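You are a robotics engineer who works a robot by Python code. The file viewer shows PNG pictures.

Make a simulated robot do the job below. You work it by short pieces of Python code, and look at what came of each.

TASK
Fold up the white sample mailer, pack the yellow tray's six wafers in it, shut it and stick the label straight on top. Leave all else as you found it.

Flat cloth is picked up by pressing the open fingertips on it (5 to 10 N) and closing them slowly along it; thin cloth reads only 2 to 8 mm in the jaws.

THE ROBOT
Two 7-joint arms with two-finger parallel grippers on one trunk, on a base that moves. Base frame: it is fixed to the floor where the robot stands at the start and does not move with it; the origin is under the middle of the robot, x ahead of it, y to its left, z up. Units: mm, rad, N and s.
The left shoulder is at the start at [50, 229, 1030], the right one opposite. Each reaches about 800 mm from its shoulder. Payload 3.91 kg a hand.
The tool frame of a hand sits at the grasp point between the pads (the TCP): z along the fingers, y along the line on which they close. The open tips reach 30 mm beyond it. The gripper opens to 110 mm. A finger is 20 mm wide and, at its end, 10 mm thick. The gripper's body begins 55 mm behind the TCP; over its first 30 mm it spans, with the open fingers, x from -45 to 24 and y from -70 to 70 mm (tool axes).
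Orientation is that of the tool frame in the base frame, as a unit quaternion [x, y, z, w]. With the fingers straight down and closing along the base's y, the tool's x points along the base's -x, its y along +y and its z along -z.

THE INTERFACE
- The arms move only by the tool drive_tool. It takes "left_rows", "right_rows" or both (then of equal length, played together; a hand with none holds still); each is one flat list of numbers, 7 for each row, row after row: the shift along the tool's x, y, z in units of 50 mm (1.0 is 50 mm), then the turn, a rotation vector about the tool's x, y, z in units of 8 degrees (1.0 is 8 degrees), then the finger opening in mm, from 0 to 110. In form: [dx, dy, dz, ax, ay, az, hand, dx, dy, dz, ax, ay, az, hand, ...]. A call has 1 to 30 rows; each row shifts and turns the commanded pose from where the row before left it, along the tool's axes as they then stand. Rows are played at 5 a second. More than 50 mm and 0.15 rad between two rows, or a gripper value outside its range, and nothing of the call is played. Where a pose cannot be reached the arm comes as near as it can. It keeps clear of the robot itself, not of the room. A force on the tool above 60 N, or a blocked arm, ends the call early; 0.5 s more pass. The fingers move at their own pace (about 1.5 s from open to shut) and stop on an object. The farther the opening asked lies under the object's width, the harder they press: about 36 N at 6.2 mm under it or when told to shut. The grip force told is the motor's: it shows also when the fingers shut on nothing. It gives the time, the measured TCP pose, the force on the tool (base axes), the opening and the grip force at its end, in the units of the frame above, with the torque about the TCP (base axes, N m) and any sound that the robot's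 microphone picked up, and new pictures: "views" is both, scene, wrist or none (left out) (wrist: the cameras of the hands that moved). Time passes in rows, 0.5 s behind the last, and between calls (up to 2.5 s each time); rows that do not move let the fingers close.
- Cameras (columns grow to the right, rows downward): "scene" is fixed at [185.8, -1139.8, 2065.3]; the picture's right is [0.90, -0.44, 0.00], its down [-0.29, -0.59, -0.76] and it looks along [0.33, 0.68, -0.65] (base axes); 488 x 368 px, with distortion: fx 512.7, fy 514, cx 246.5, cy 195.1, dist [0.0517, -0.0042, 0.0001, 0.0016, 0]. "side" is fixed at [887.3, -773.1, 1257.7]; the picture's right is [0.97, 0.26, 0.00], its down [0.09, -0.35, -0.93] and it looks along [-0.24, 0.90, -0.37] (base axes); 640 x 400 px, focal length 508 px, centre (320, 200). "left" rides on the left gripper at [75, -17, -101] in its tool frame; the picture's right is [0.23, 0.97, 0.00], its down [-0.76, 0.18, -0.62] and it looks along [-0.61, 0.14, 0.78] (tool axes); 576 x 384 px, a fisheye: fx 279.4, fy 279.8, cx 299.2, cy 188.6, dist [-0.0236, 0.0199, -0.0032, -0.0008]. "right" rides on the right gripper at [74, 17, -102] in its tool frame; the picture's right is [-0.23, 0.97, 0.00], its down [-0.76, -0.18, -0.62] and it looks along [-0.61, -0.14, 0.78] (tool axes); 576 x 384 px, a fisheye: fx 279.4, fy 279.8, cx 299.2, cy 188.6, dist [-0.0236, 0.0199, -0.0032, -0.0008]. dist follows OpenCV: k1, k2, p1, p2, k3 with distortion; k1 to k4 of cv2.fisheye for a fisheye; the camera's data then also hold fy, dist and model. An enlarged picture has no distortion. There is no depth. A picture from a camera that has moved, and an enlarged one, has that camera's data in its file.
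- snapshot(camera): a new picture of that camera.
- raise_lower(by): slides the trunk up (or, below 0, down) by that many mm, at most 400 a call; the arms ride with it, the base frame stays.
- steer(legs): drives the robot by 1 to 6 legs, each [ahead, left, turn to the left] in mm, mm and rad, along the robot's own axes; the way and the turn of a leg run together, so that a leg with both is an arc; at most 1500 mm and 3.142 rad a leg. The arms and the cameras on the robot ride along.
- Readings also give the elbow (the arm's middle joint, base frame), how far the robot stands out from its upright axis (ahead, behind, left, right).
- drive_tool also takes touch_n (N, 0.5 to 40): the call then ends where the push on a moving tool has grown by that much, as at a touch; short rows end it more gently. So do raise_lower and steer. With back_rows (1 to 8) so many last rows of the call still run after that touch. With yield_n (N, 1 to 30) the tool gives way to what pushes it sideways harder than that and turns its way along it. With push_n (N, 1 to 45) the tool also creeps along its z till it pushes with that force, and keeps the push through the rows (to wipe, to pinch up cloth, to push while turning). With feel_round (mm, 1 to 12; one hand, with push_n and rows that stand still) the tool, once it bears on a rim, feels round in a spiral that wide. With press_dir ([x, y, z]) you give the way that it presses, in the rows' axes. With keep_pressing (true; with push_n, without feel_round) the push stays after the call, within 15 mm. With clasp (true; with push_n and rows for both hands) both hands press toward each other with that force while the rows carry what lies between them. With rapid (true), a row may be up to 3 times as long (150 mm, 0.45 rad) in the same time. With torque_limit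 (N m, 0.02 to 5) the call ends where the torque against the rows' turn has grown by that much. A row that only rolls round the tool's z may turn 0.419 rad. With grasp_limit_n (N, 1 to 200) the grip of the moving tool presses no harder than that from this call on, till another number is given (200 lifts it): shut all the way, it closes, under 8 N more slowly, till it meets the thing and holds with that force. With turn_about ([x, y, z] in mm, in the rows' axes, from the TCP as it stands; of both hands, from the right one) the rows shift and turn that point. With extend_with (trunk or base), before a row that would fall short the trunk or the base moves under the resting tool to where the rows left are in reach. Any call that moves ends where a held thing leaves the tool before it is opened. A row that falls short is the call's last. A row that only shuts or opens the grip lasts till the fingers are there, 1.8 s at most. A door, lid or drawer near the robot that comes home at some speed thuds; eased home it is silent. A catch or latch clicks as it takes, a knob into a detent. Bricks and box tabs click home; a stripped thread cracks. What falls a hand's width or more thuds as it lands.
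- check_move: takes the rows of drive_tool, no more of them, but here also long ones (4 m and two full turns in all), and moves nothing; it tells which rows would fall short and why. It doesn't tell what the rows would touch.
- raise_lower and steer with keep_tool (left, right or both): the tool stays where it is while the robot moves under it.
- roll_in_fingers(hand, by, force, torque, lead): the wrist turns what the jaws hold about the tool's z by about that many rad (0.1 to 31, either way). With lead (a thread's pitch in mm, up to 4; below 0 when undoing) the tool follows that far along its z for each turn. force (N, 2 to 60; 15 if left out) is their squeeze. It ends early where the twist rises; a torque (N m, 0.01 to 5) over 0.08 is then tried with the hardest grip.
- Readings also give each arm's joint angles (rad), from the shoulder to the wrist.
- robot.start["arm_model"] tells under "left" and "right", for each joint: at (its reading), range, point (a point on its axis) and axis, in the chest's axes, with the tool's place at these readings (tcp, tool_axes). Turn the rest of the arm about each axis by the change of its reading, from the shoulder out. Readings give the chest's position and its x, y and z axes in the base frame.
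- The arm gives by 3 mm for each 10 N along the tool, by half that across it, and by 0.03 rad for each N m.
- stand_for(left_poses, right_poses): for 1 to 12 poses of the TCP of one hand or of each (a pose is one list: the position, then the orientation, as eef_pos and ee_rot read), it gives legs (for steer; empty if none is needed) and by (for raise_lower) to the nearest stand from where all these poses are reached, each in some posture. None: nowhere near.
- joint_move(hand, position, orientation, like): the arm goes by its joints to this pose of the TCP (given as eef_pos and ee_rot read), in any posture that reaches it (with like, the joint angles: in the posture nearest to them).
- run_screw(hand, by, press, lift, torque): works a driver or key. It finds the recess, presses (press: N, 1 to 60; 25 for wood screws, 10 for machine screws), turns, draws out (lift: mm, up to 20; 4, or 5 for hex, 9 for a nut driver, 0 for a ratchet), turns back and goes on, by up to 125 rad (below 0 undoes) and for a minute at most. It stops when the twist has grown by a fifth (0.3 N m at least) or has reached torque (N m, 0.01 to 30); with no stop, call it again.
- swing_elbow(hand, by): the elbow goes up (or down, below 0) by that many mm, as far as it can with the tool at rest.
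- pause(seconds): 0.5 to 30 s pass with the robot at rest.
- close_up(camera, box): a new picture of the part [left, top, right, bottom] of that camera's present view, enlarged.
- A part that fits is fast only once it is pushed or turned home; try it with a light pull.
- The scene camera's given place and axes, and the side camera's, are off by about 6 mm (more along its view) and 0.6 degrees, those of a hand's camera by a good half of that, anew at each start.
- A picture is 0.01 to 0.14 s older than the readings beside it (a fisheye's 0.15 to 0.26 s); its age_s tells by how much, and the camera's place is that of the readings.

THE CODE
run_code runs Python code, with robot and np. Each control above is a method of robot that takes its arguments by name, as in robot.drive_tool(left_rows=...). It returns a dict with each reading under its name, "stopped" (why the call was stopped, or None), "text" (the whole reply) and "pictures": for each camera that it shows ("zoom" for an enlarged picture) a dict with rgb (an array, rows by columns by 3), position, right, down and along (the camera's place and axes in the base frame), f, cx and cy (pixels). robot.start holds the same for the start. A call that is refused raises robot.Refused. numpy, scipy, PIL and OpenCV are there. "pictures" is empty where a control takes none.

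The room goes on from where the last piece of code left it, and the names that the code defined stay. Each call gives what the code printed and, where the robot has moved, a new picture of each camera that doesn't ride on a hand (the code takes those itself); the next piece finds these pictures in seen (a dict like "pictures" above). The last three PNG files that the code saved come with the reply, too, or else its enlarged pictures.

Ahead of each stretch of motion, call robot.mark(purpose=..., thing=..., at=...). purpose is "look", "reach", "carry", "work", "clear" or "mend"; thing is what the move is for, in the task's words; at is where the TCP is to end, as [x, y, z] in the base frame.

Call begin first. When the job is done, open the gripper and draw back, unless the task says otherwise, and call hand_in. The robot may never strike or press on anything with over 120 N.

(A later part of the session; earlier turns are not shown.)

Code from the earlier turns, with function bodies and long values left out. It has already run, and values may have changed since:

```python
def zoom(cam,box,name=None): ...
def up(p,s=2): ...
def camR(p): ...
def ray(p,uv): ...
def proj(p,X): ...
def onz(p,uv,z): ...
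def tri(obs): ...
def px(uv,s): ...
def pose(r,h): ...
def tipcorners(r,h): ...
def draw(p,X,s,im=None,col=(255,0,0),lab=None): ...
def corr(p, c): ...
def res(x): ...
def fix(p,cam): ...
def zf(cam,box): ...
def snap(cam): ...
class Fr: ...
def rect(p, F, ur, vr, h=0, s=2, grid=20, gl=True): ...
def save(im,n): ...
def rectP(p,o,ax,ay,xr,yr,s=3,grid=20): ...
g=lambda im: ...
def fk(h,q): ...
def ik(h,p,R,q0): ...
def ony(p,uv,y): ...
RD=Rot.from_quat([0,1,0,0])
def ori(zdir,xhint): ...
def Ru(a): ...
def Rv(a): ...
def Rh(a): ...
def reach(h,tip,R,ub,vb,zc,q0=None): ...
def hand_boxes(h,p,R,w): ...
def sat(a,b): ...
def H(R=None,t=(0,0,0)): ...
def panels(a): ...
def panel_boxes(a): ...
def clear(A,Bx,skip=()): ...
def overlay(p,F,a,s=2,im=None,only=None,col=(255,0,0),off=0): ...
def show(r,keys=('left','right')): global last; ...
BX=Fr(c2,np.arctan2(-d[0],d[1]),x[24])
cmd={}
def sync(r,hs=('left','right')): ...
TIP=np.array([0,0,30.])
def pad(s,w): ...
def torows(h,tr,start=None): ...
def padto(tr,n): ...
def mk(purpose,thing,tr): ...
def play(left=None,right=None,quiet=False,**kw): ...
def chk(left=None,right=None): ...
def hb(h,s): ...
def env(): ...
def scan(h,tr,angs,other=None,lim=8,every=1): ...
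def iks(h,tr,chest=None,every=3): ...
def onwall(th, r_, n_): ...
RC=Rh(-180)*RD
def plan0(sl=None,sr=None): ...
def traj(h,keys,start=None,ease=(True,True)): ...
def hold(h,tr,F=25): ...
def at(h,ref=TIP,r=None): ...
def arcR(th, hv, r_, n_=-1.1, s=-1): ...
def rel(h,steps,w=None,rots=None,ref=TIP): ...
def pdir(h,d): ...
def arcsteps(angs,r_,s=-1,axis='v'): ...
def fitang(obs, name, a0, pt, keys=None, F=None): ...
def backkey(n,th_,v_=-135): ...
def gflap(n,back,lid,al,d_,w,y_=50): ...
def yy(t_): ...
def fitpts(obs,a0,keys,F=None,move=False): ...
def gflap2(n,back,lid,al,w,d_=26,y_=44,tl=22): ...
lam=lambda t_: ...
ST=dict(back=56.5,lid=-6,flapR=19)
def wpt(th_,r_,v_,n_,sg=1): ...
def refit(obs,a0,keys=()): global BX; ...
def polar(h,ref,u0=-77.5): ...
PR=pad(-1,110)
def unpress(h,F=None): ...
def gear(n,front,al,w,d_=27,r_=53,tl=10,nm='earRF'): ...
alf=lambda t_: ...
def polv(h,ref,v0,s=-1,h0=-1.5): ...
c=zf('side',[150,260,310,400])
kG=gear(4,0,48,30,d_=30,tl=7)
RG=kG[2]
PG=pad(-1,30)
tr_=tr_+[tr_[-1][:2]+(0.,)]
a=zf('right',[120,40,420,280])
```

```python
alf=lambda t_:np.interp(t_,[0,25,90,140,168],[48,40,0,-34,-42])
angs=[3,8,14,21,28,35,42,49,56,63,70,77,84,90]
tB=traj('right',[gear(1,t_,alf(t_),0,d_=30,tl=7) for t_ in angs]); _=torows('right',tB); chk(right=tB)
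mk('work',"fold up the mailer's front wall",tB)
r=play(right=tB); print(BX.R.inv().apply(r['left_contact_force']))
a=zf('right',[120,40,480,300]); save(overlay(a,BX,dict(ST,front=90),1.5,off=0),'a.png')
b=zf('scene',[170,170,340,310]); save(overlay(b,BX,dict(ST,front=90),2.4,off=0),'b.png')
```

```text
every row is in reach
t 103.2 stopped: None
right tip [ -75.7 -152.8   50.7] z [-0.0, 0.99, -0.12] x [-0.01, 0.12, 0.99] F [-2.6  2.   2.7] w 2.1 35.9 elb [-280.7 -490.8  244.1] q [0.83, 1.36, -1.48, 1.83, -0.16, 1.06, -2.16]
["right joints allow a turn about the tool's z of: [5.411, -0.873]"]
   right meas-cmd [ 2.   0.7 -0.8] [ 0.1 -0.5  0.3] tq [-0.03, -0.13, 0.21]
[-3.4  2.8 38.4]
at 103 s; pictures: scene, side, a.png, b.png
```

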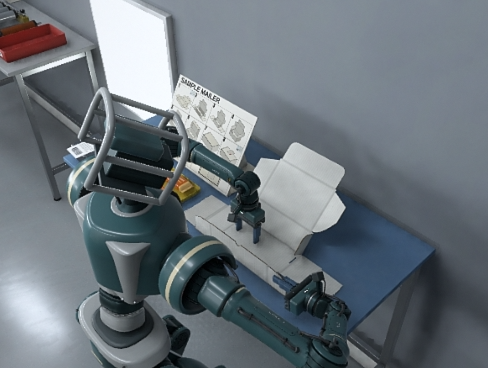

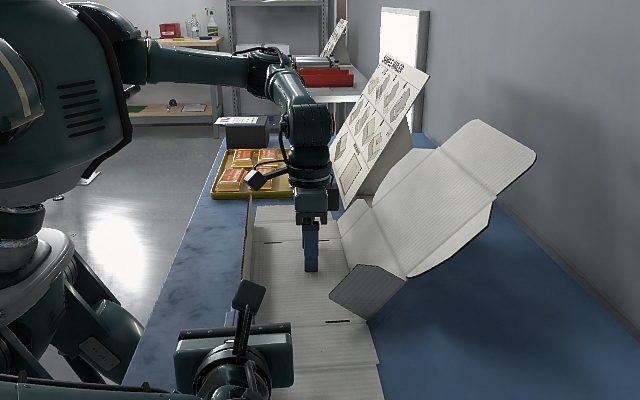

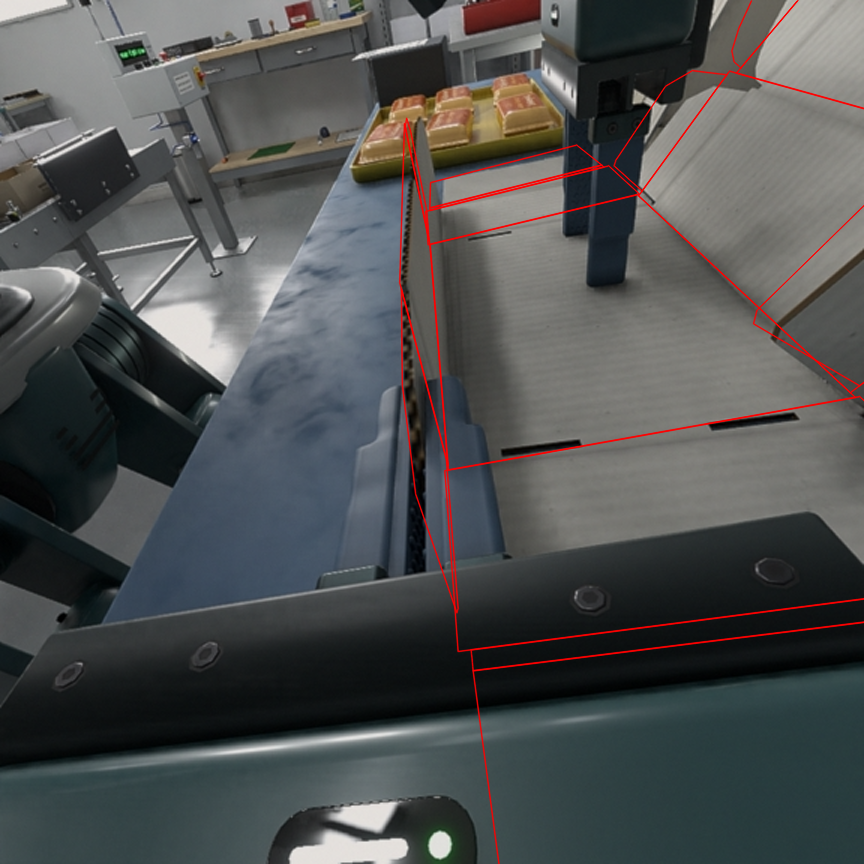

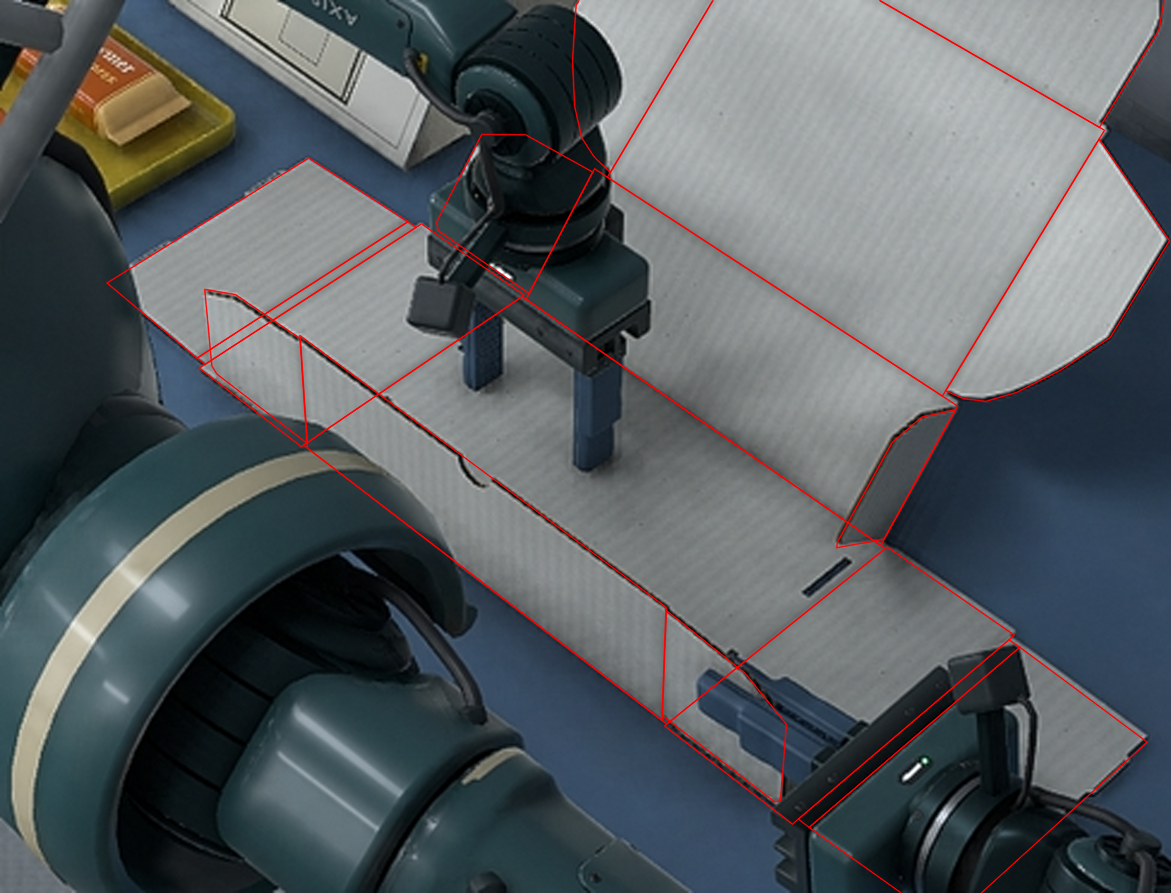

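```python
angs=[95,101,107,113,119,125,131,137,144,151,157,162,165,166]
tB=traj('right',[gear(1,t_,alf(t_),0,d_=30,tl=7) for t_ in angs]); tB=padto(tB,16); _=torows('right',tB); chk(right=tB)
mk('work',"fold up the mailer's front wall",tB)
r=play(right=tB); print(BX.R.inv().apply(r['left_contact_force']))
b=zf('scene',[170,170,340,310]); save(overlay(b,BX,dict(ST,front=166,earRF=-41),2.4,off=0),'b.png')
```

```text
every row is in reach
t 106.4 stopped: None
right tip [ -32.6 -149.4   37.5] z [0.06, 0.75, -0.66] x [0.98, 0.1, 0.19] F [-16.9  -6.   21.6] w 5.3 35.5 elb [-257.7 -492.2  268.7] q [1.25, 1.33, -1.62, 2.02, -0.96, 0.82, 0.06]
["right joints allow a turn about the tool's z of: [2.967, -3.142]"]
   right meas-cmd [-2.1 -3.6  6.6] [ 0.6 -1.7  0.4] tq [0.46, -0.77, 0.25]
[ 2.2  3.1 37.8]
at 106 s; pictures: scene, side, b.png
```

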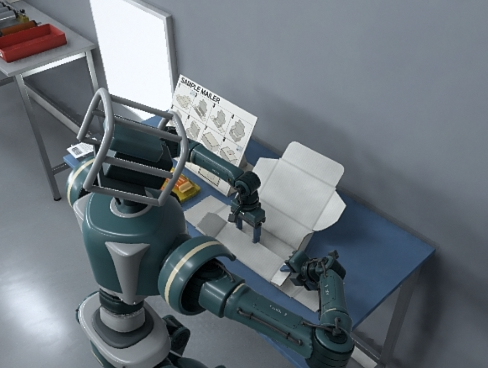

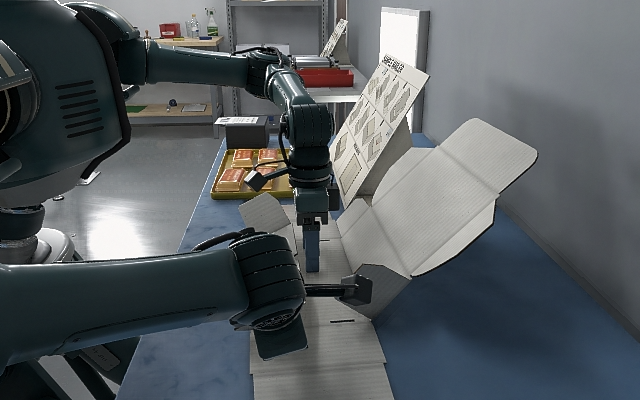

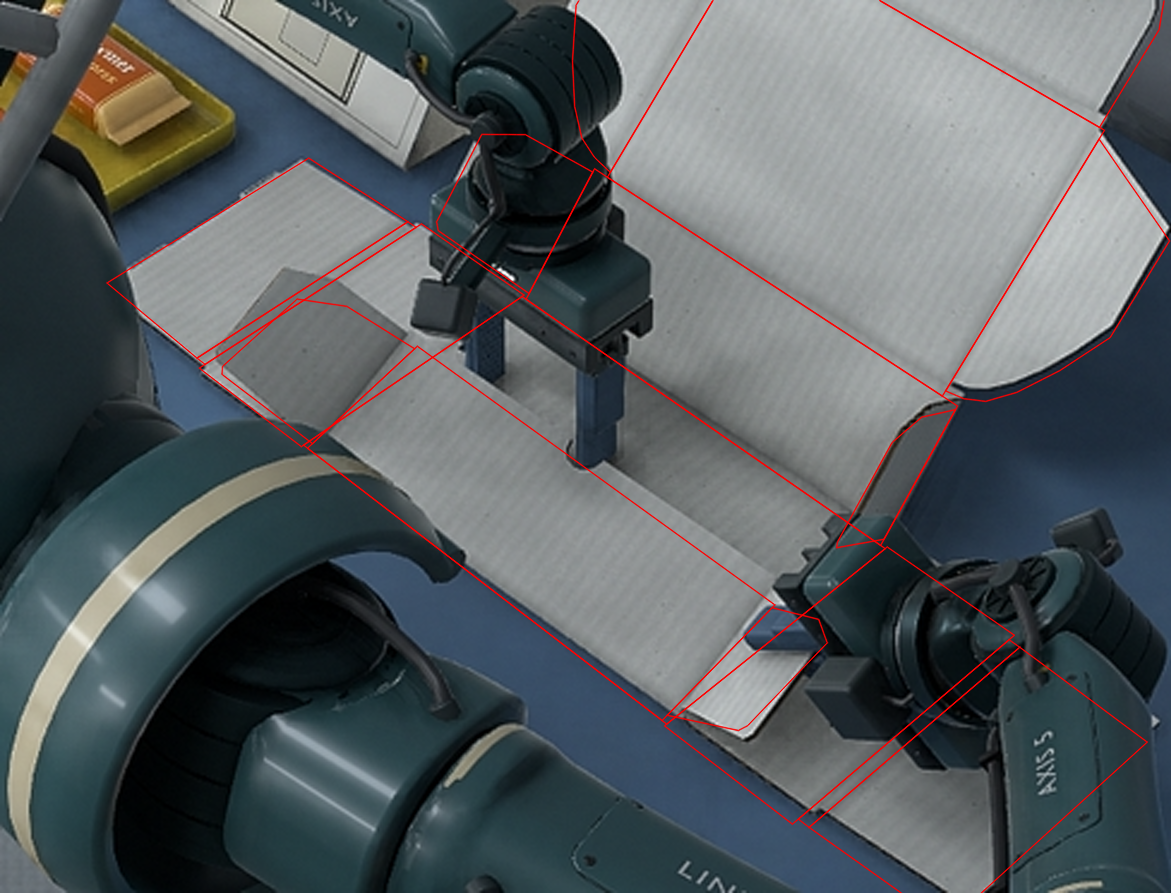

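```python
angs=[160,153,146,139,132,126,120,114,108,102,96,90,85]
tB=traj('right',[gear(1,t_,alf(t_),0 if t_>95 else 40,d_=30,tl=7) for t_ in angs]); tB=tB+[tB[-1][:2]+(70.,)]; _=torows('right',tB)
mk('work',"fold up the mailer's front wall",tB)
r=play(right=tB); print(BX.R.inv().apply(r['left_contact_force']))
a=zf('right',[120,40,480,300]); save(overlay(a,BX,dict(ST,front=80),2,off=0),'a.png')
b=zf('scene',[170,170,340,310]); save(overlay(b,BX,dict(ST,front=80),2.4,off=0),'b.png')
c=zf('side',[170,170,430,400]); save(overlay(c,BX,dict(ST,front=80),2.2,off=0),'c.png')
```

```text
t 110.4 stopped: None
right tip [ -78.4 -153.1   49.7] z [-0.04, 0.99, -0.13] x [-0.09, 0.12, 0.99] F [ 1.9 -0.   0. ] w 69.7 0.1 elb [-272.5 -492.2  244.5] q [0.88, 1.35, -1.53, 1.82, -0.18, 1.08, -2.22]
["right joints allow a turn about the tool's z of: [5.411, -0.873]"]
   right meas-cmd [ 2.   0.3 -1.7] [-0.1 -0.  -0.1] tq [0.01, -0.01, 0.0]
[ 0.1  2.1 37.5]
at 110 s; pictures: scene, side, a.png, b.png, c.png
```

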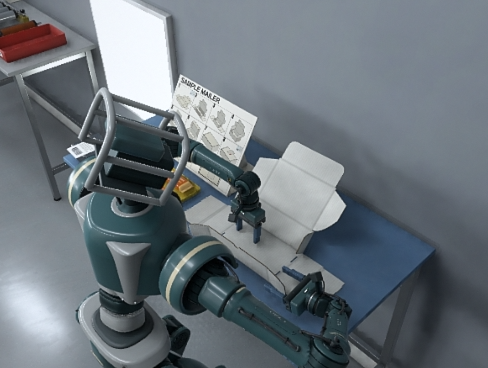

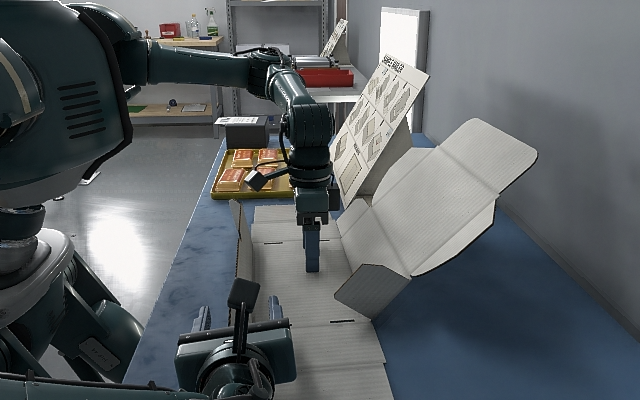

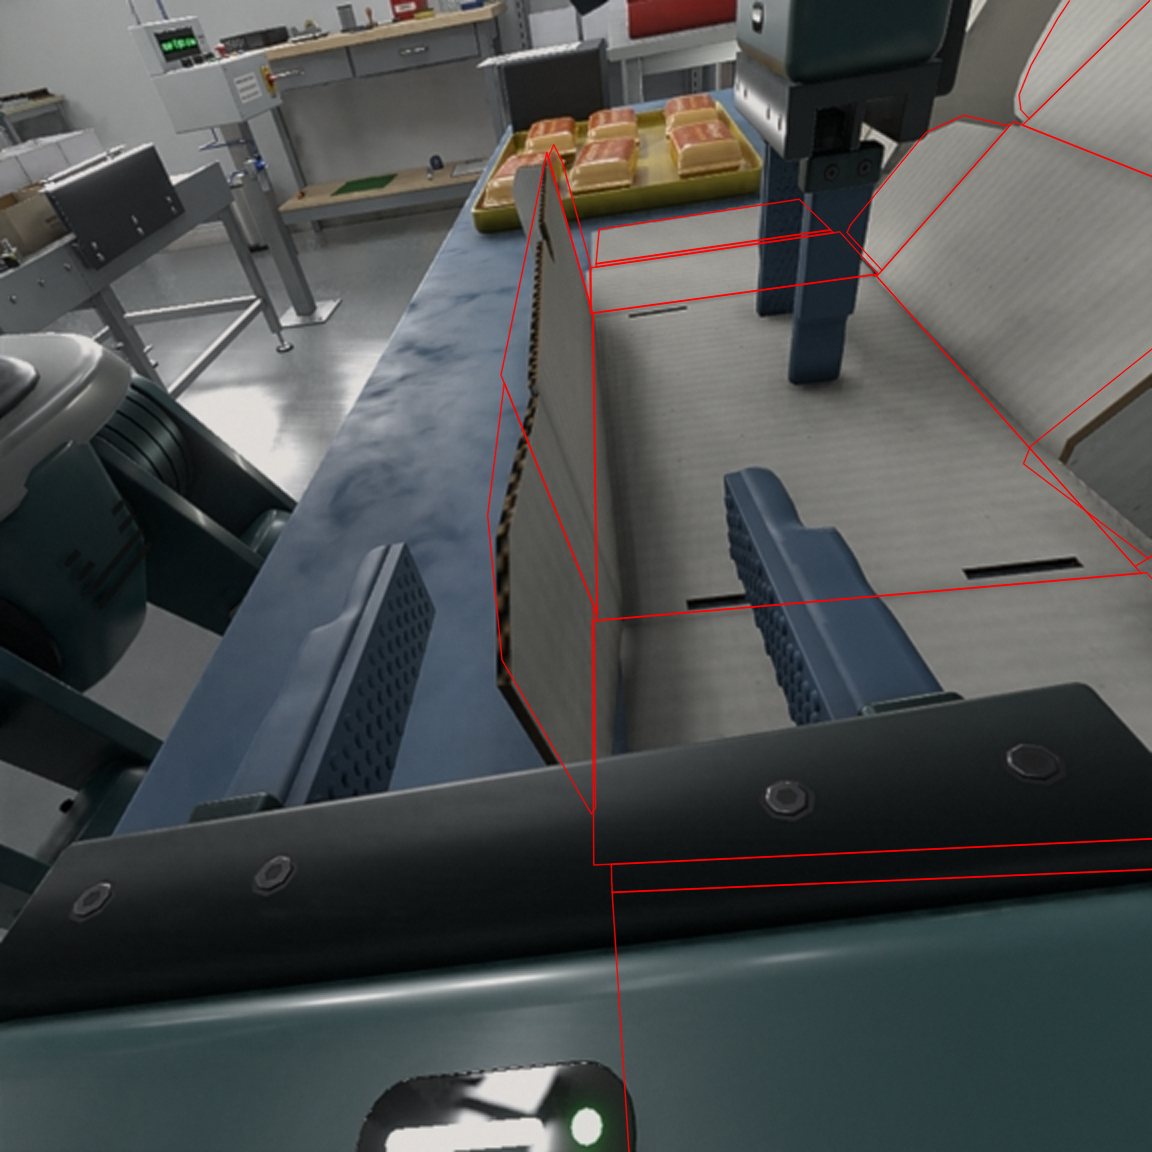

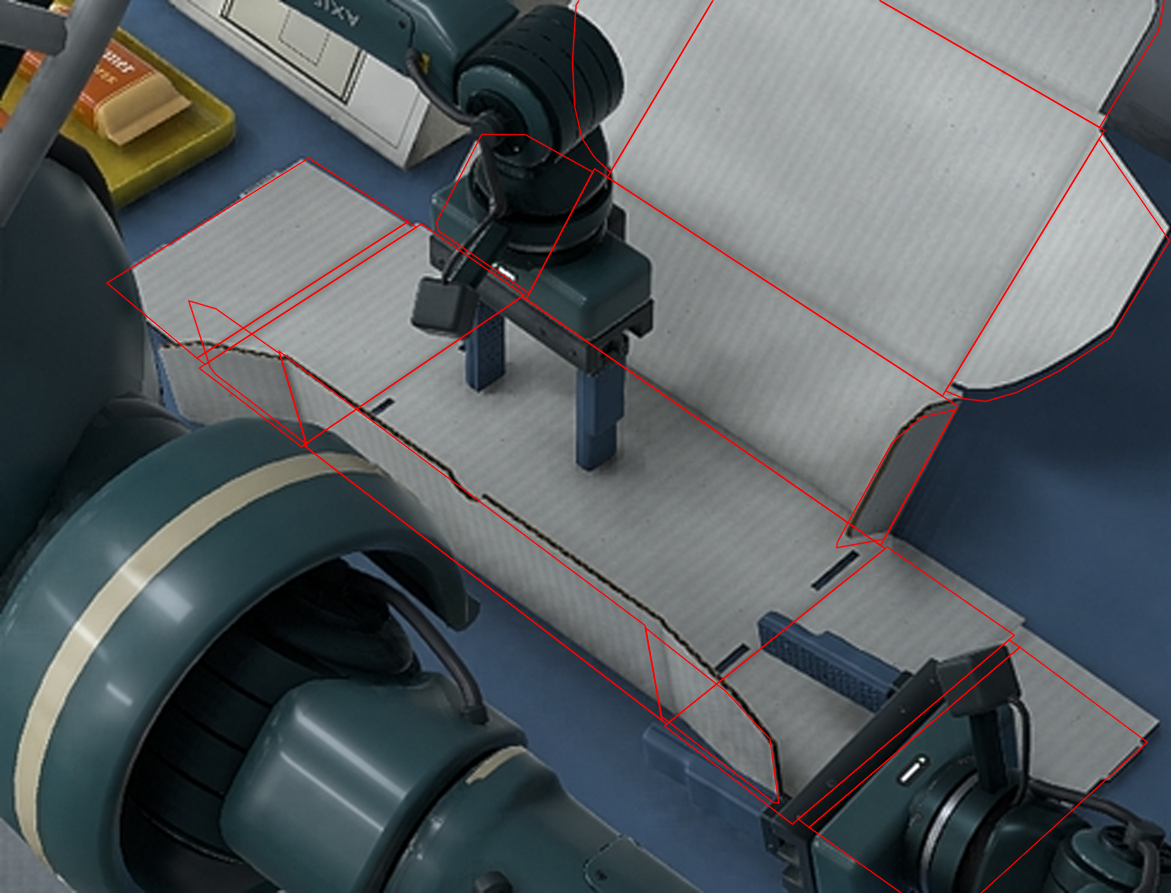

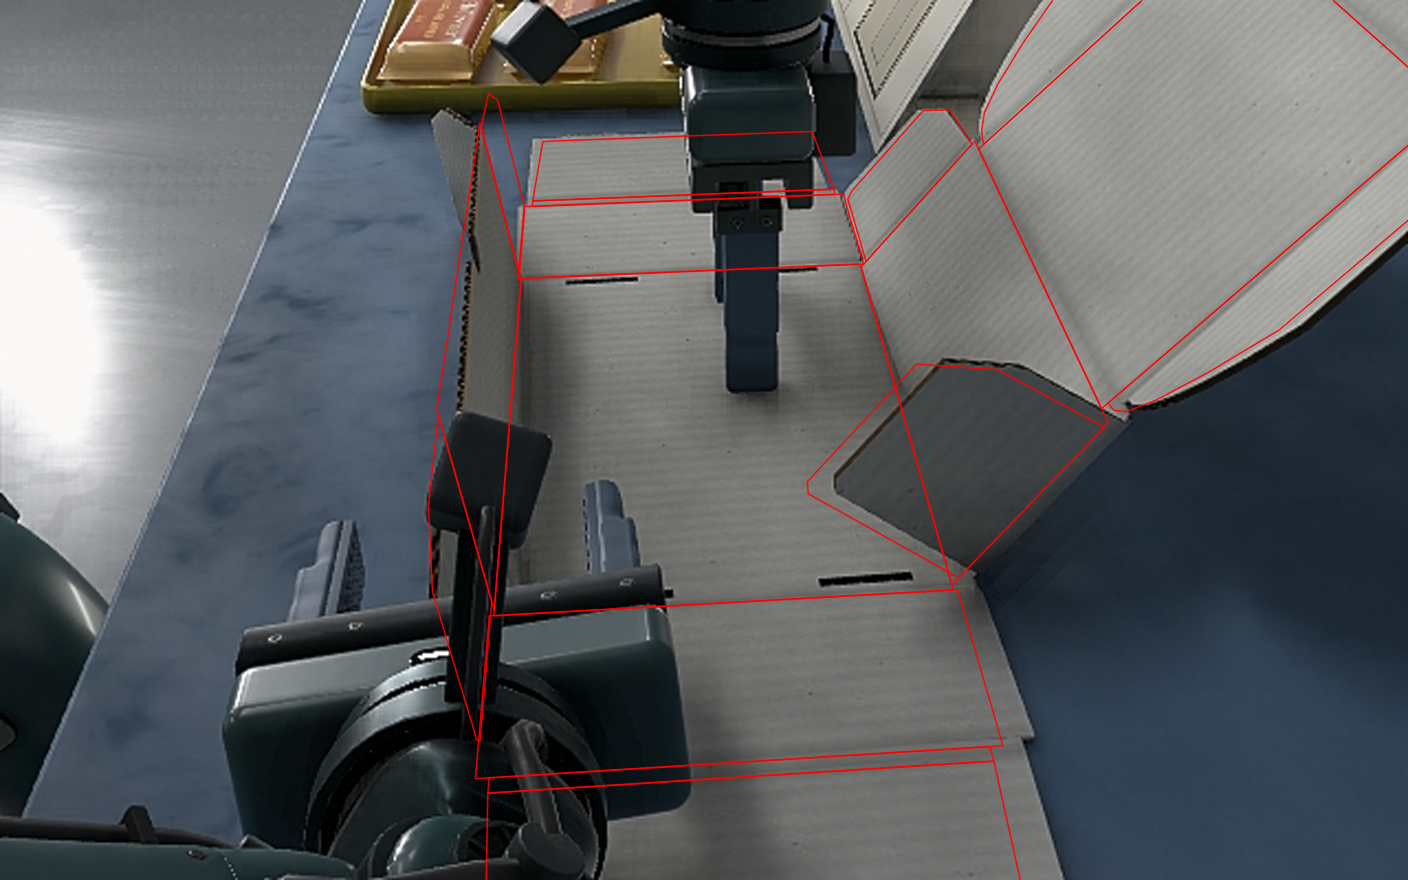

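```python
refit([(c,2.2,(866,579),'base',(41,-120,1.5)),(c,2.2,(602,281),'base',(-41,120,1.5)),(c,2.2,(1034,737),'base',(79,-206,1.5)),(c,2.2,(531,139),'base',(-72,289,1.5)),(b,2.4,(835,571),'base',(41,-120,1.5)),(b,2.4,(1158,721),'base',(71.5,-289,1.5)),(b,2.4,(302,159),'base',(71.5,289,1.5))],ST)
xx=fitpts([(c,2.2,(478,124),'front',(79,-123.5,0)),(b,2.4,(283,354),'front',(79,-123.5,0)),(b,2.4,(452,472),'front',(79,-11,0)),(b,2.4,(484,497),'front',(79,11,0)),(a,2,(533,392),'front',(79,123.5,0)),(a,2,(503,682),'earRF',(73.5,-61,0)),(b,2.4,(775,742),'earRF',(73.5,-61,0)),(b,2.4,(160,346),'earLF',(73.5,61,0)),(c,2.2,(432,121),'earLF',(73.5,61,0)),(c,2.2,(944,360),'earRB',(73.5,61,0)),(c,2.2,(836,477),'earRB',(73.5,7,0)),(c,2.2,(1128,412),'back',(79,-123.5,0))],dict(ST,front=80,earRF=-5,earLF=-25),['front','earRF','earLF','back','earRB'])
ST.update(dict(zip(['front','earRF','earLF','back','earRB'],xx)))
```

```text
{'du': 3.8, 'dv': -1.0, 'dyaw': 1.7} [-0.3 -0.1 -0.1 -0.4  0.1 -0.5  0.7  1.2  0.  -0.3  0.4  0.6 -0.5  0.5]
BX in T [ 7.9 -2.8  0.6] 3.44
{'front': 79.6, 'earRF': -7.3, 'earLF': -22.2, 'back': 49.4, 'earRB': 80.1} [-0.   0.9  0.   0.5 -1.9 -0.5 -1.2 -1.1 -1.7 -6.9  0.1 -0.8  0.1  1.2 -1.5  0.2  0.5 -0.7 -0.4  0.1 -1.5  0.8  0.7  2.9]
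at 110 s; pictures: none, as the robot has not moved
```

```python
sync(last,['right'])
def fo(w): return np.array([0,-w/2-5,30.])
def RE_(inc,yaw=0): return Rh(yaw)*ori((0,np.cos(np.radians(inc)),-np.sin(np.radians(inc))),(0,0,1))
path=[(2,50,-170,-18,9,60),(2,48,-170,8,12,48),(2,44,-156,32,16,36),(2,38,-130,48,21,34),(2,32,-102,48,26,20),(2,28,-84,35,30,0),(2,27,-73,19,32,0),(1,27,-73,19,32,0),(2,33,-92,50,36,0),(3,62,-125,88,44,0)]
tr_=traj('right',[(n_,wpt(80,r_,v_,m_,-1),RE_(i_),w_,fo(w_)) for n_,r_,v_,m_,i_,w_ in path])
for i,s in enumerate(tr_): 
    c_=[q for q in clear(hb('right',s),panel_boxes(ST)+env()+[('o'+b_[0],)+b_[1:] for b_ in hb('left',cmd['left'])]) if q[0]<10 and q[2]!='earRF']
    if c_: print(i,c_[:4])
chk(right=tr_); _=torows('right',tr_)
```

```text
13 [(8.9, 'F-', 'front')]
14 [(8.9, 'F-', 'front')]
every row is in reach
at 110 s; pictures: scene, side
```

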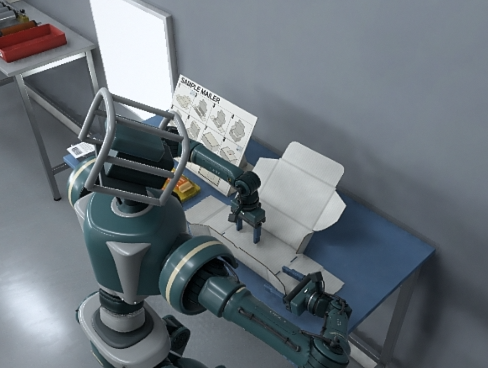

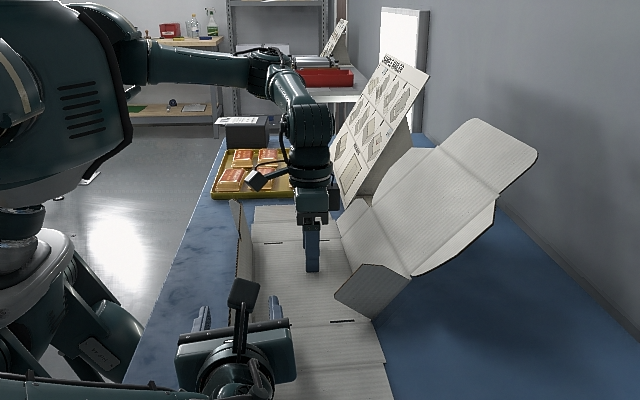

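```python
mk('work',"fold in the mailer's right front ear",tr_)
r=play(right=tr_)
a=zf('right',[120,40,480,300]); save(overlay(a,BX,dict(ST,earRF=80),2,off=0),'a.png')
b=zf('scene',[170,170,340,310]); save(overlay(b,BX,dict(ST,earRF=80),2.4,off=0),'b.png')
```

```text
t 114.8 stopped: None
right tip [   2.7 -125.6   73.9] z [0.0, 0.72, -0.69] x [0.0, 0.69, 0.72] F [-0.2 -0.5 -0.2] w 0.0 28.1 elb [-202.1 -471.6  275.4] q [1.44, 1.16, -1.65, 1.89, -0.94, 0.97, -1.18]
["right joints allow a turn about the tool's z of: [4.538, -1.92]"]
   right meas-cmd [-0.7 -0.7 -1. ] [ 0.1  0.1 -0.2] tq [-0.03, -0.01, 0.0]
at 115 s; pictures: scene, side, a.png, b.png
```

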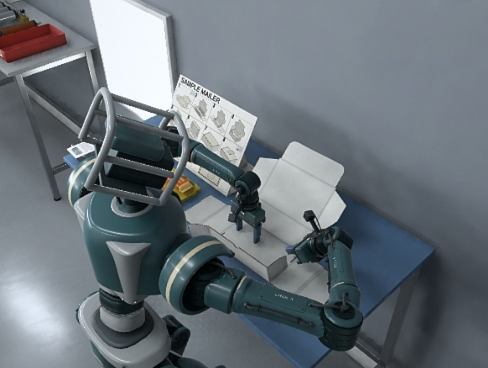

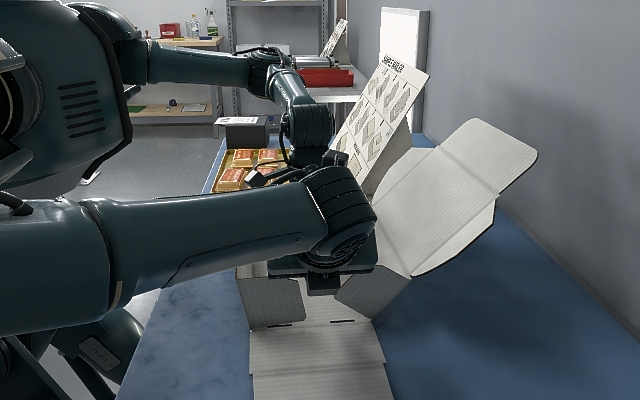

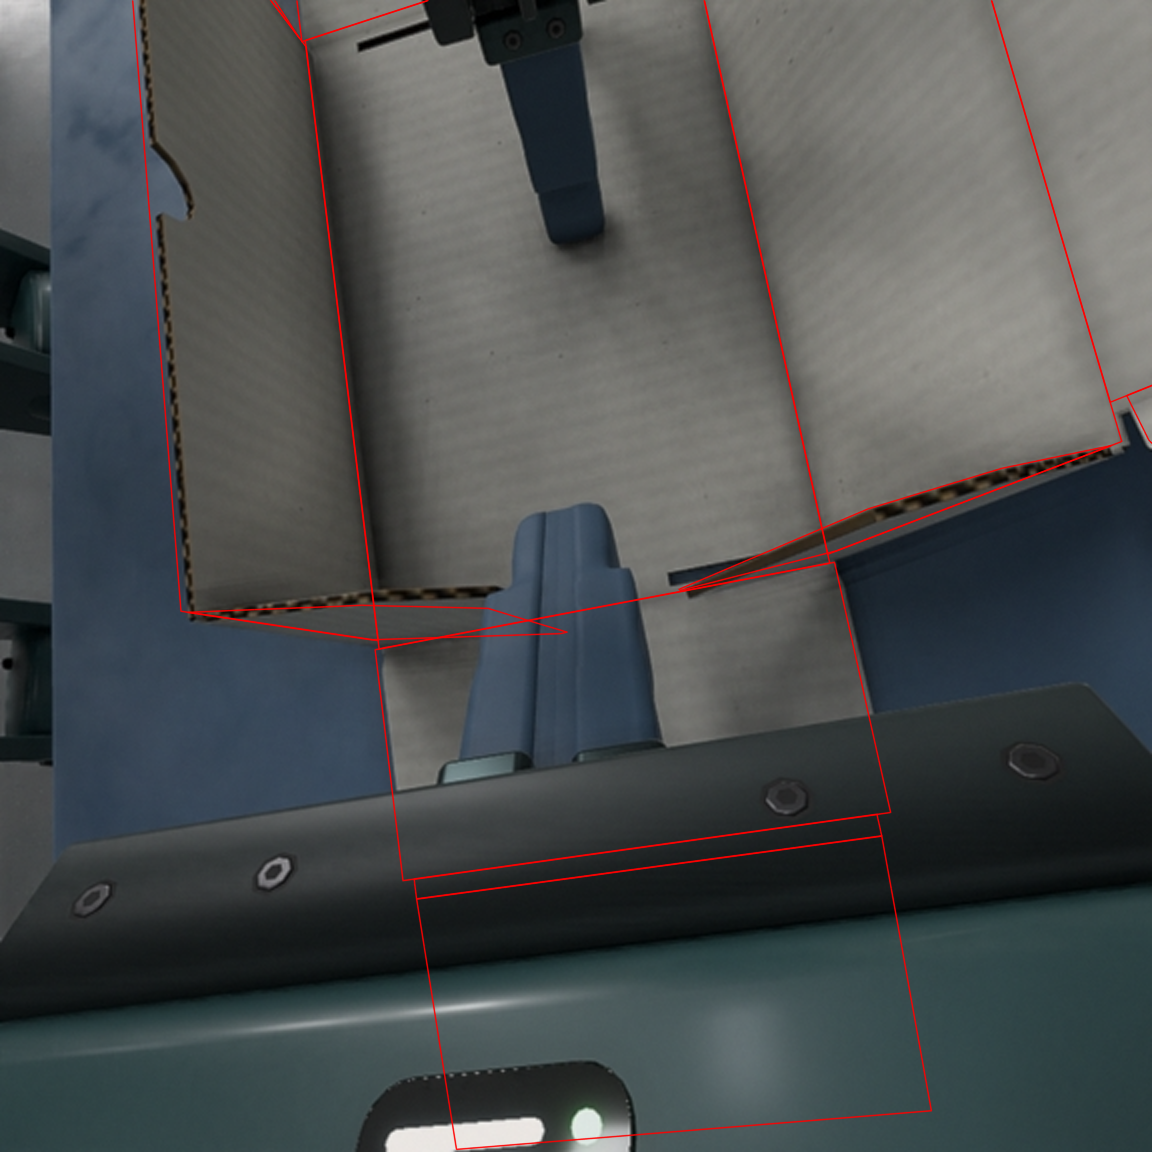

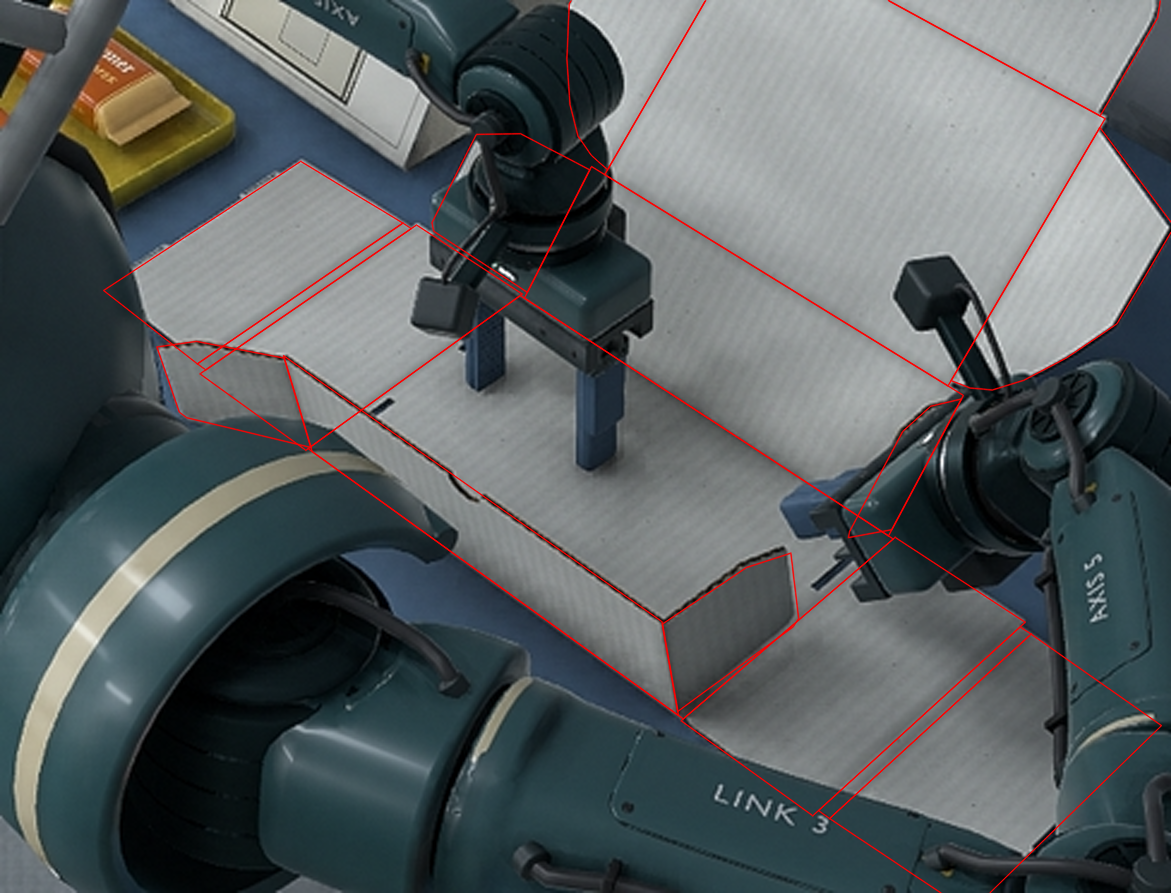

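```python
ST.update(earRF=85)
def RL_(inc,yaw):   # left hand pointing to -v, yawed toward +u, camera on the robot's side
    return Rh(yaw)*Ru(-(90-inc))*RD
RHd=Rh(-90)*RD
unpress('left')
R1=RL_(40,40)
tl_=traj('left',[(3,(19,58,22),RD,60),(4,(30,150,60),RL_(62,18),15),(4,(88,212,38),R1,0),(2,wpt(49.4,48,213,-22),R1,0)])
tr_=traj('right',[(4,(4,-112,88),RE_(60),0),(4,(6,-84,62),RE_(84),25),(4,(8,-80,4),RHd,40)])
print('L');scan('left',tl_,ST,other=tr_);print('R');scan('right',tr_,ST,other=tl_)
pathB=[(2,48,188,-20,R1),(2,45,172,8,R1),(2,42,156,33,R1),(2,38,130,50,R1),(2,33,102,50,R1),(2,30,84,38,R1),(2,28,72,22,R1),(1,28,72,22,R1),(2,34,92,54,R1),(3,50,135,92,RL_(45,30))]
tB=traj('left',[(n_,wpt(49.4,r_,v_,m_),R_,0) for n_,r_,v_,m_,R_ in pathB],start=tl_[-1])
def scan2(h,tr,angs,ign,other=None,lim=10):
    oh='left' if h=='right' else 'right'
    for i,s in enumerate(tr):
        a_=angs(i) if callable(angs) else angs
        c_=[q for q in clear(hb(h,s),panel_boxes(a_)+env()+[('o_'+b_[0],)+b_[1:] for b_ in hb(oh,other or cmd[oh])]) if q[0]<(lim+12 if q[2][:2]=='o_' else lim) and not(q[2] in ign and q[1][0] in 'fF')]
        if c_: print(i,c_[:4])
print('B');scan2('left',tB,lambda i:dict(ST,earLB=min(160,i*13)),['earLB'],tr_[-1])
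chk(tl_+tB,tr_); iks('left',tl_+tB,every=5)
```

```text
L
0 [(-9.0, 'f+', 'base'), (-8.9, 'f-', 'base'), (-5.4, 'f+', 'table'), (-5.3, 'f-', 'table')]
1 [(7.3, 'f+', 'base'), (7.3, 'f-', 'base')]
11 [(4.3, 'f-', 'earLB')]
12 [(2.1, 'f+', 'card'), (5.8, 'F+', 'card'), (5.8, 'F-', 'card'), (5.8, 'f-', 'card')]
R
11 [(3.7, 'motor', 'earRF'), (4.0, 'f+', 'base'), (4.0, 'f-', 'base'), (7.6, 'f+', 'table'), (7.6, 'f-', 'table')]
B
0 [(7.5, 'F+', 'card')]
every row is in reach
0 [1.42, 0.33, -1.67, 1.71, -1.73, 1.45, -1.7] 0.0 elbow [-46.8 342.9 251. ]
5 [1.4, 0.82, -1.5, 2.05, -1.69, 1.21, -1.62] 0.0 elbow [-119.2  474.7  261.9]
10 [1.12, 1.24, -1.48, 2.09, -1.97, 0.49, -1.43] 0.0 elbow [-234.1  549.1  248.6]
15 [1.12, 1.09, -1.46, 1.99, -2.05, 0.53, -1.36] 0.0 elbow [-197.3  528.2  230.5]
20 [1.08, 1.05, -1.38, 2.22, -2.31, 0.73, -1.03] 0.0 elbow [-188.2  520.4  221.1]
25 [1.04, 0.84, -1.39, 2.12, -2.45, 0.8, -0.94] 0.0 elbow [-149.1  479.4  189.7]
30 [1.13, 0.99, -1.37, 2.24, -2.24, 0.81, -1.06] 0.0 elbow [-171.6  510.   222.1]
32 [1.2, 1.09, -1.33, 2.24, -1.9, 0.83, -1.37] 0.0 elbow [-190.3  527.8  245.6]
at 115 s; pictures: scene, side
```

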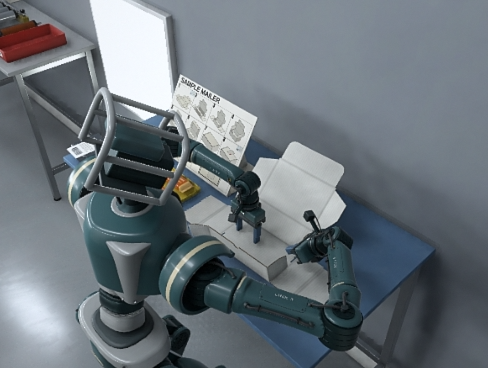

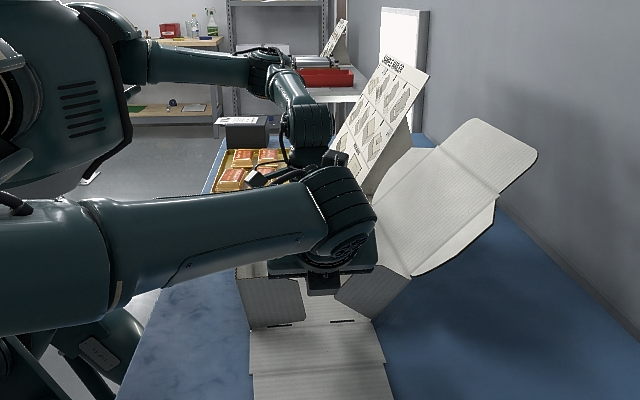

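```python
import types
names=[k for k,v in globals().items() if isinstance(v,types.FunctionType)]
print(RD.as_matrix(), RC.as_matrix())
```

```text
[[-1.  0.  0.]
 [ 0.  1.  0.]
 [ 0.  0. -1.]] [[ 1.  0.  0.]
 [ 0. -1.  0.]
 [ 0.  0. -1.]]
at 115 s; pictures: none, as the robot has not moved
```

```python
ps=snap('side'); pc=snap('scene')
save(overlay(ps,BX,ST,2),'a.png'); save(overlay(pc,BX,ST,2),'b.png')
```

```text
at 115 s; pictures: a.png, b.png
```

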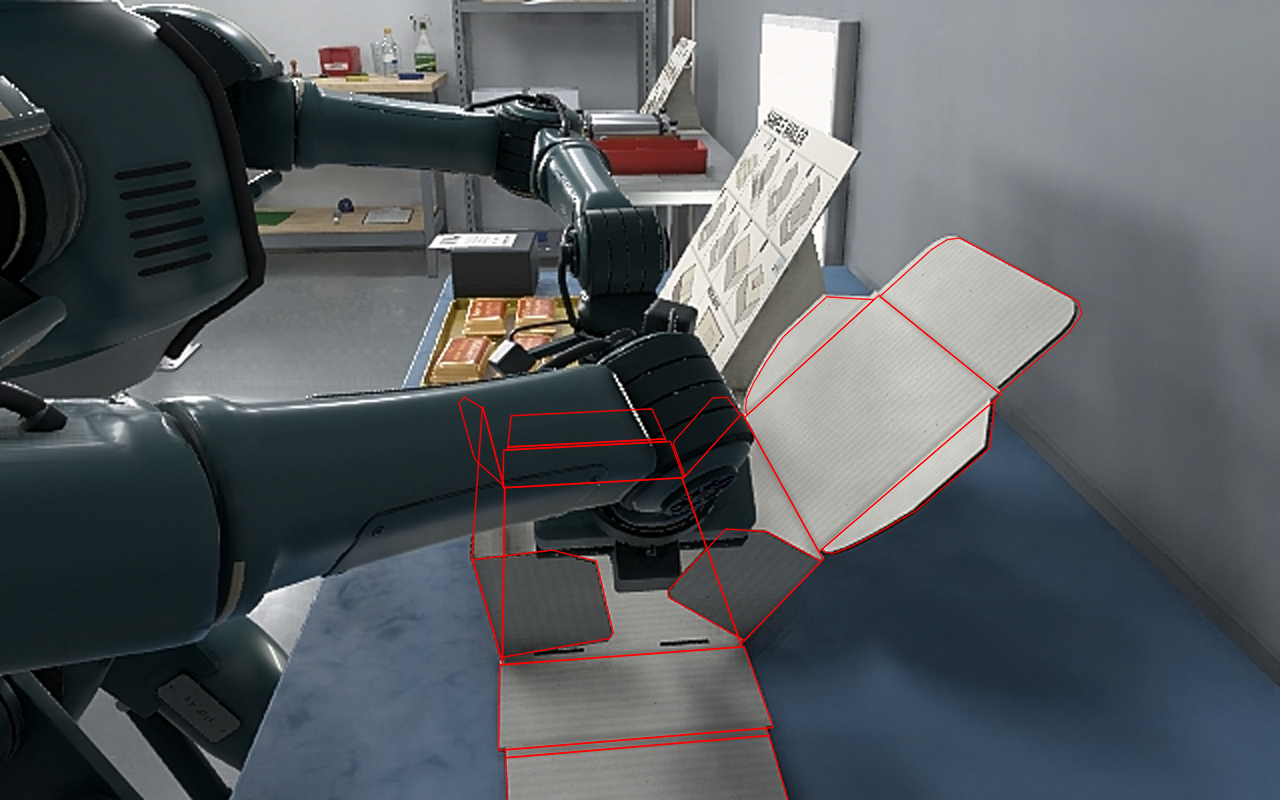

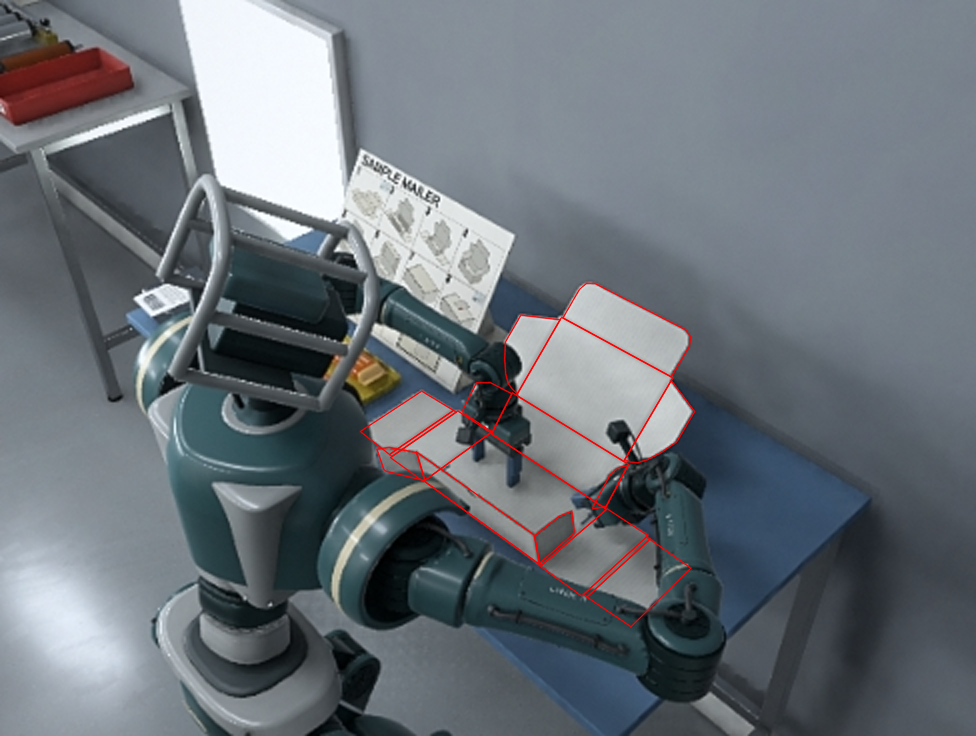

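```python
def dump(tr):
    for p,R,w in tr:
        Rl=BX.R.inv()*R
        print(np.round(BX.l(p+R.apply(TIP)),1), 'z',np.round(Rl.apply([0,0,1]),2).tolist(),'x',np.round(Rl.apply([1,0,0]),2).tolist(),round(w))
print('tl_');dump(tl_); print('tr_');dump(tr_); print('tB');dump(tB); print(pathB)
```

```text
tl_
[18.1 54.5 -9. ] z [-0.0, -0.0, -1.0] x [-1.0, 0.02, 0.0] 67
[18.5 55.9  7.3] z [-0.0, -0.0, -1.0] x [-1.0, 0.01, 0.0] 63
[19. 58. 22.] z [-0.0, 0.0, -1.0] x [-1.0, 0.0, 0.0] 60
[20.2 70.3 34.3] z [0.02, -0.12, -0.99] x [-1.0, -0.08, -0.01] 49
[22.5 96.  46.7] z [0.06, -0.24, -0.97] x [-0.99, -0.16, -0.02] 38
[ 25.8 125.7  56.2] z [0.1, -0.35, -0.93] x [-0.97, -0.23, -0.01] 26
[ 30. 150.  60.] z [0.15, -0.45, -0.88] x [-0.95, -0.31, -0.0] 15
[ 38.6 169.9  57.9] z [0.23, -0.5, -0.83] x [-0.92, -0.4, -0.01] 11
[ 53.  189.8  52.5] z [0.32, -0.54, -0.78] x [-0.87, -0.48, -0.02] 8
[ 70.5 205.3  45.3] z [0.41, -0.57, -0.71] x [-0.82, -0.57, -0.01] 4
[ 88. 212.  38.] z [0.49, -0.59, -0.64] x [-0.77, -0.64, 0.0] 0
[109.9 212.7  28. ] z [0.49, -0.59, -0.64] x [-0.77, -0.64, 0.0] 0
[125.4 213.   20.6] z [0.49, -0.59, -0.64] x [-0.77, -0.64, 0.0] 0
tr_
[   3.5 -123.2   77.5] z [-0.0, 0.67, -0.74] x [-0.0, 0.74, 0.67] 0
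[   3.6 -120.2   82. ] z [-0.0, 0.62, -0.79] x [0.0, 0.79, 0.62] 0
[   3.8 -116.3   86.2] z [-0.0, 0.56, -0.83] x [0.0, 0.83, 0.56] 0
[   4. -112.   88.] z [-0.0, 0.5, -0.87] x [-0.0, 0.87, 0.5] 0
[   4.3 -105.5   85.6] z [-0.0, 0.41, -0.91] x [0.0, 0.91, 0.41] 6
[  4.9 -96.7  79.5] z [-0.0, 0.31, -0.95] x [0.0, 0.95, 0.31] 12
[  5.4 -88.5  71.1] z [-0.0, 0.21, -0.98] x [-0.0, 0.98, 0.21] 19
[  6. -84.  62.] z [-0.0, 0.1, -0.99] x [-0.0, 0.99, 0.1] 25
[  6.6 -82.4  48.4] z [-0.0, 0.08, -1.0] x [-0.0, 1.0, 0.08] 29
[  7.2 -81.2  30. ] z [-0.0, 0.05, -1.0] x [-0.0, 1.0, 0.05] 32
[  7.7 -80.4  13. ] z [-0.0, 0.03, -1.0] x [0.0, 1.0, 0.03] 36
[  8. -80.   4.] z [-0.0, -0.0, -1.0] x [-0.0, 1.0, -0.0] 40
tB
[125.  201.8  21. ] z [0.49, -0.59, -0.64] x [-0.77, -0.64, 0.0] 0
[123.9 188.   21.9] z [0.49, -0.59, -0.64] x [-0.77, -0.64, -0.0] 0
[114.7 179.6  28.3] z [0.49, -0.59, -0.64] x [-0.77, -0.64, 0.0] 0
[100.7 172.   37.9] z [0.49, -0.59, -0.64] x [-0.77, -0.64, 0.0] 0
[ 89.7 164.5  45.5] z [0.49, -0.59, -0.64] x [-0.77, -0.64, 0.0] 0
[ 79.8 156.   51.9] z [0.49, -0.59, -0.64] x [-0.77, -0.64, 0.0] 0
[ 70.5 143.9  57.2] z [0.49, -0.59, -0.64] x [-0.77, -0.64, 0.0] 0
[ 64.3 130.   59.9] z [0.49, -0.59, -0.64] x [-0.77, -0.64, 0.0] 0
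[ 62.  115.4  58.7] z [0.49, -0.59, -0.64] x [-0.77, -0.64, 0.0] 0
[ 61.  102.   56.1] z [0.49, -0.59, -0.64] x [-0.77, -0.64, 0.0] 0
[63.5 92.1 51.7] z [0.49, -0.59, -0.64] x [-0.77, -0.64, 0.0] 0
[68.2 84.  46. ] z [0.49, -0.59, -0.64] x [-0.77, -0.64, 0.0] 0
[74.7 76.2 38.7] z [0.49, -0.59, -0.64] x [-0.77, -0.64, 0.0] 0
[79.  72.  34.1] z [0.49, -0.59, -0.64] x [-0.77, -0.64, 0.0] 0
[79.  72.  34.1] z [0.49, -0.59, -0.64] x [-0.77, -0.64, 0.0] 0
[70.8 79.1 43.6] z [0.49, -0.59, -0.64] x [-0.77, -0.64, 0.0] 0
[58.6 92.  59.5] z [0.49, -0.59, -0.64] x [-0.77, -0.64, 0.0] 0
[ 50.7 107.7  74. ] z [0.45, -0.6, -0.66] x [-0.8, -0.6, -0.0] 0
[ 43.8 125.2  88.5] z [0.4, -0.61, -0.69] x [-0.84, -0.55, -0.0] 0
[ 40.2 135.   96.3] z [0.35, -0.61, -0.71] x [-0.87, -0.5, -0.0] 0
[(2, 48, 188, -20, Rotation.from_matrix(array([[-0.8, -0.4,  0.5],
                            [-0.6,  0.5, -0.6],
                            [ 0. , -0.8, -0.6]]))), (2, 45, 172, 8, Rotation.from_matrix(array([[-0.8, -0.4,  0.5],
                            [-0.6,  0.5, -0.6],
                            [ 0. , -0.8, -0.6]]))), (2, 42, 156, 33, Rotation.from_matrix(array([[-0.8, -0.4,  0.5],
                            [-0.6,  0.5, -0.6],
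                            [ 0. , -0.8, -0.6]]))), (2, 38, 130, 50, Rotation.from_matrix(array([[-0.8, -0.4,  0.5],
                            [-0.6,  0.5, -0.6],
                            [ 0. , -0.8, -0.6]]))), (2, 33, 102, 50, Rotation.from_matrix(array([[-0.8, -0.4,  0.5],
                            [-0.6,  0.5, -0.6],
                            [ 0. , -0.8, -0.6]]))), (2, 30, 84, 38, Rotation.from_matrix(array([[-0.8, -0.4,  0.5],
                            [-0.6,  0.5, -0.6],
                            [ 0. , -0.8, -0.6]]))), (2, 28, 72, 22, Rotation.from_matrix(array([[-0.8, -0.4,  0.5],
                            [-0.6,  0.5, -0.6],
                            [ 0. , -0.8, -0.6]]))), (1, 28, 72, 22, Rotation.from_matrix(array([[-0.8, -0.4,  0.5],
                            [-0.6,  0.5, -0.6],
                            [ 0. , -0.8, -0.6]]))), (2, 34, 92, 54, Rotation.from_matrix(array([[-0.8, -0.4,  0.5],
                            [-0.6,  0.5, -0.6],
                            [ 0. , -0.8, -0.6]]))), (3, 50, 135, 92, Rotation.from_matrix(array([[-0.9, -0.4,  0.4],
                            [-0.5,  0.6, -0.6],
                            [-0. , -0.7, -0.7]])))]
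at 115 s; pictures: none, as the robot has not moved
```

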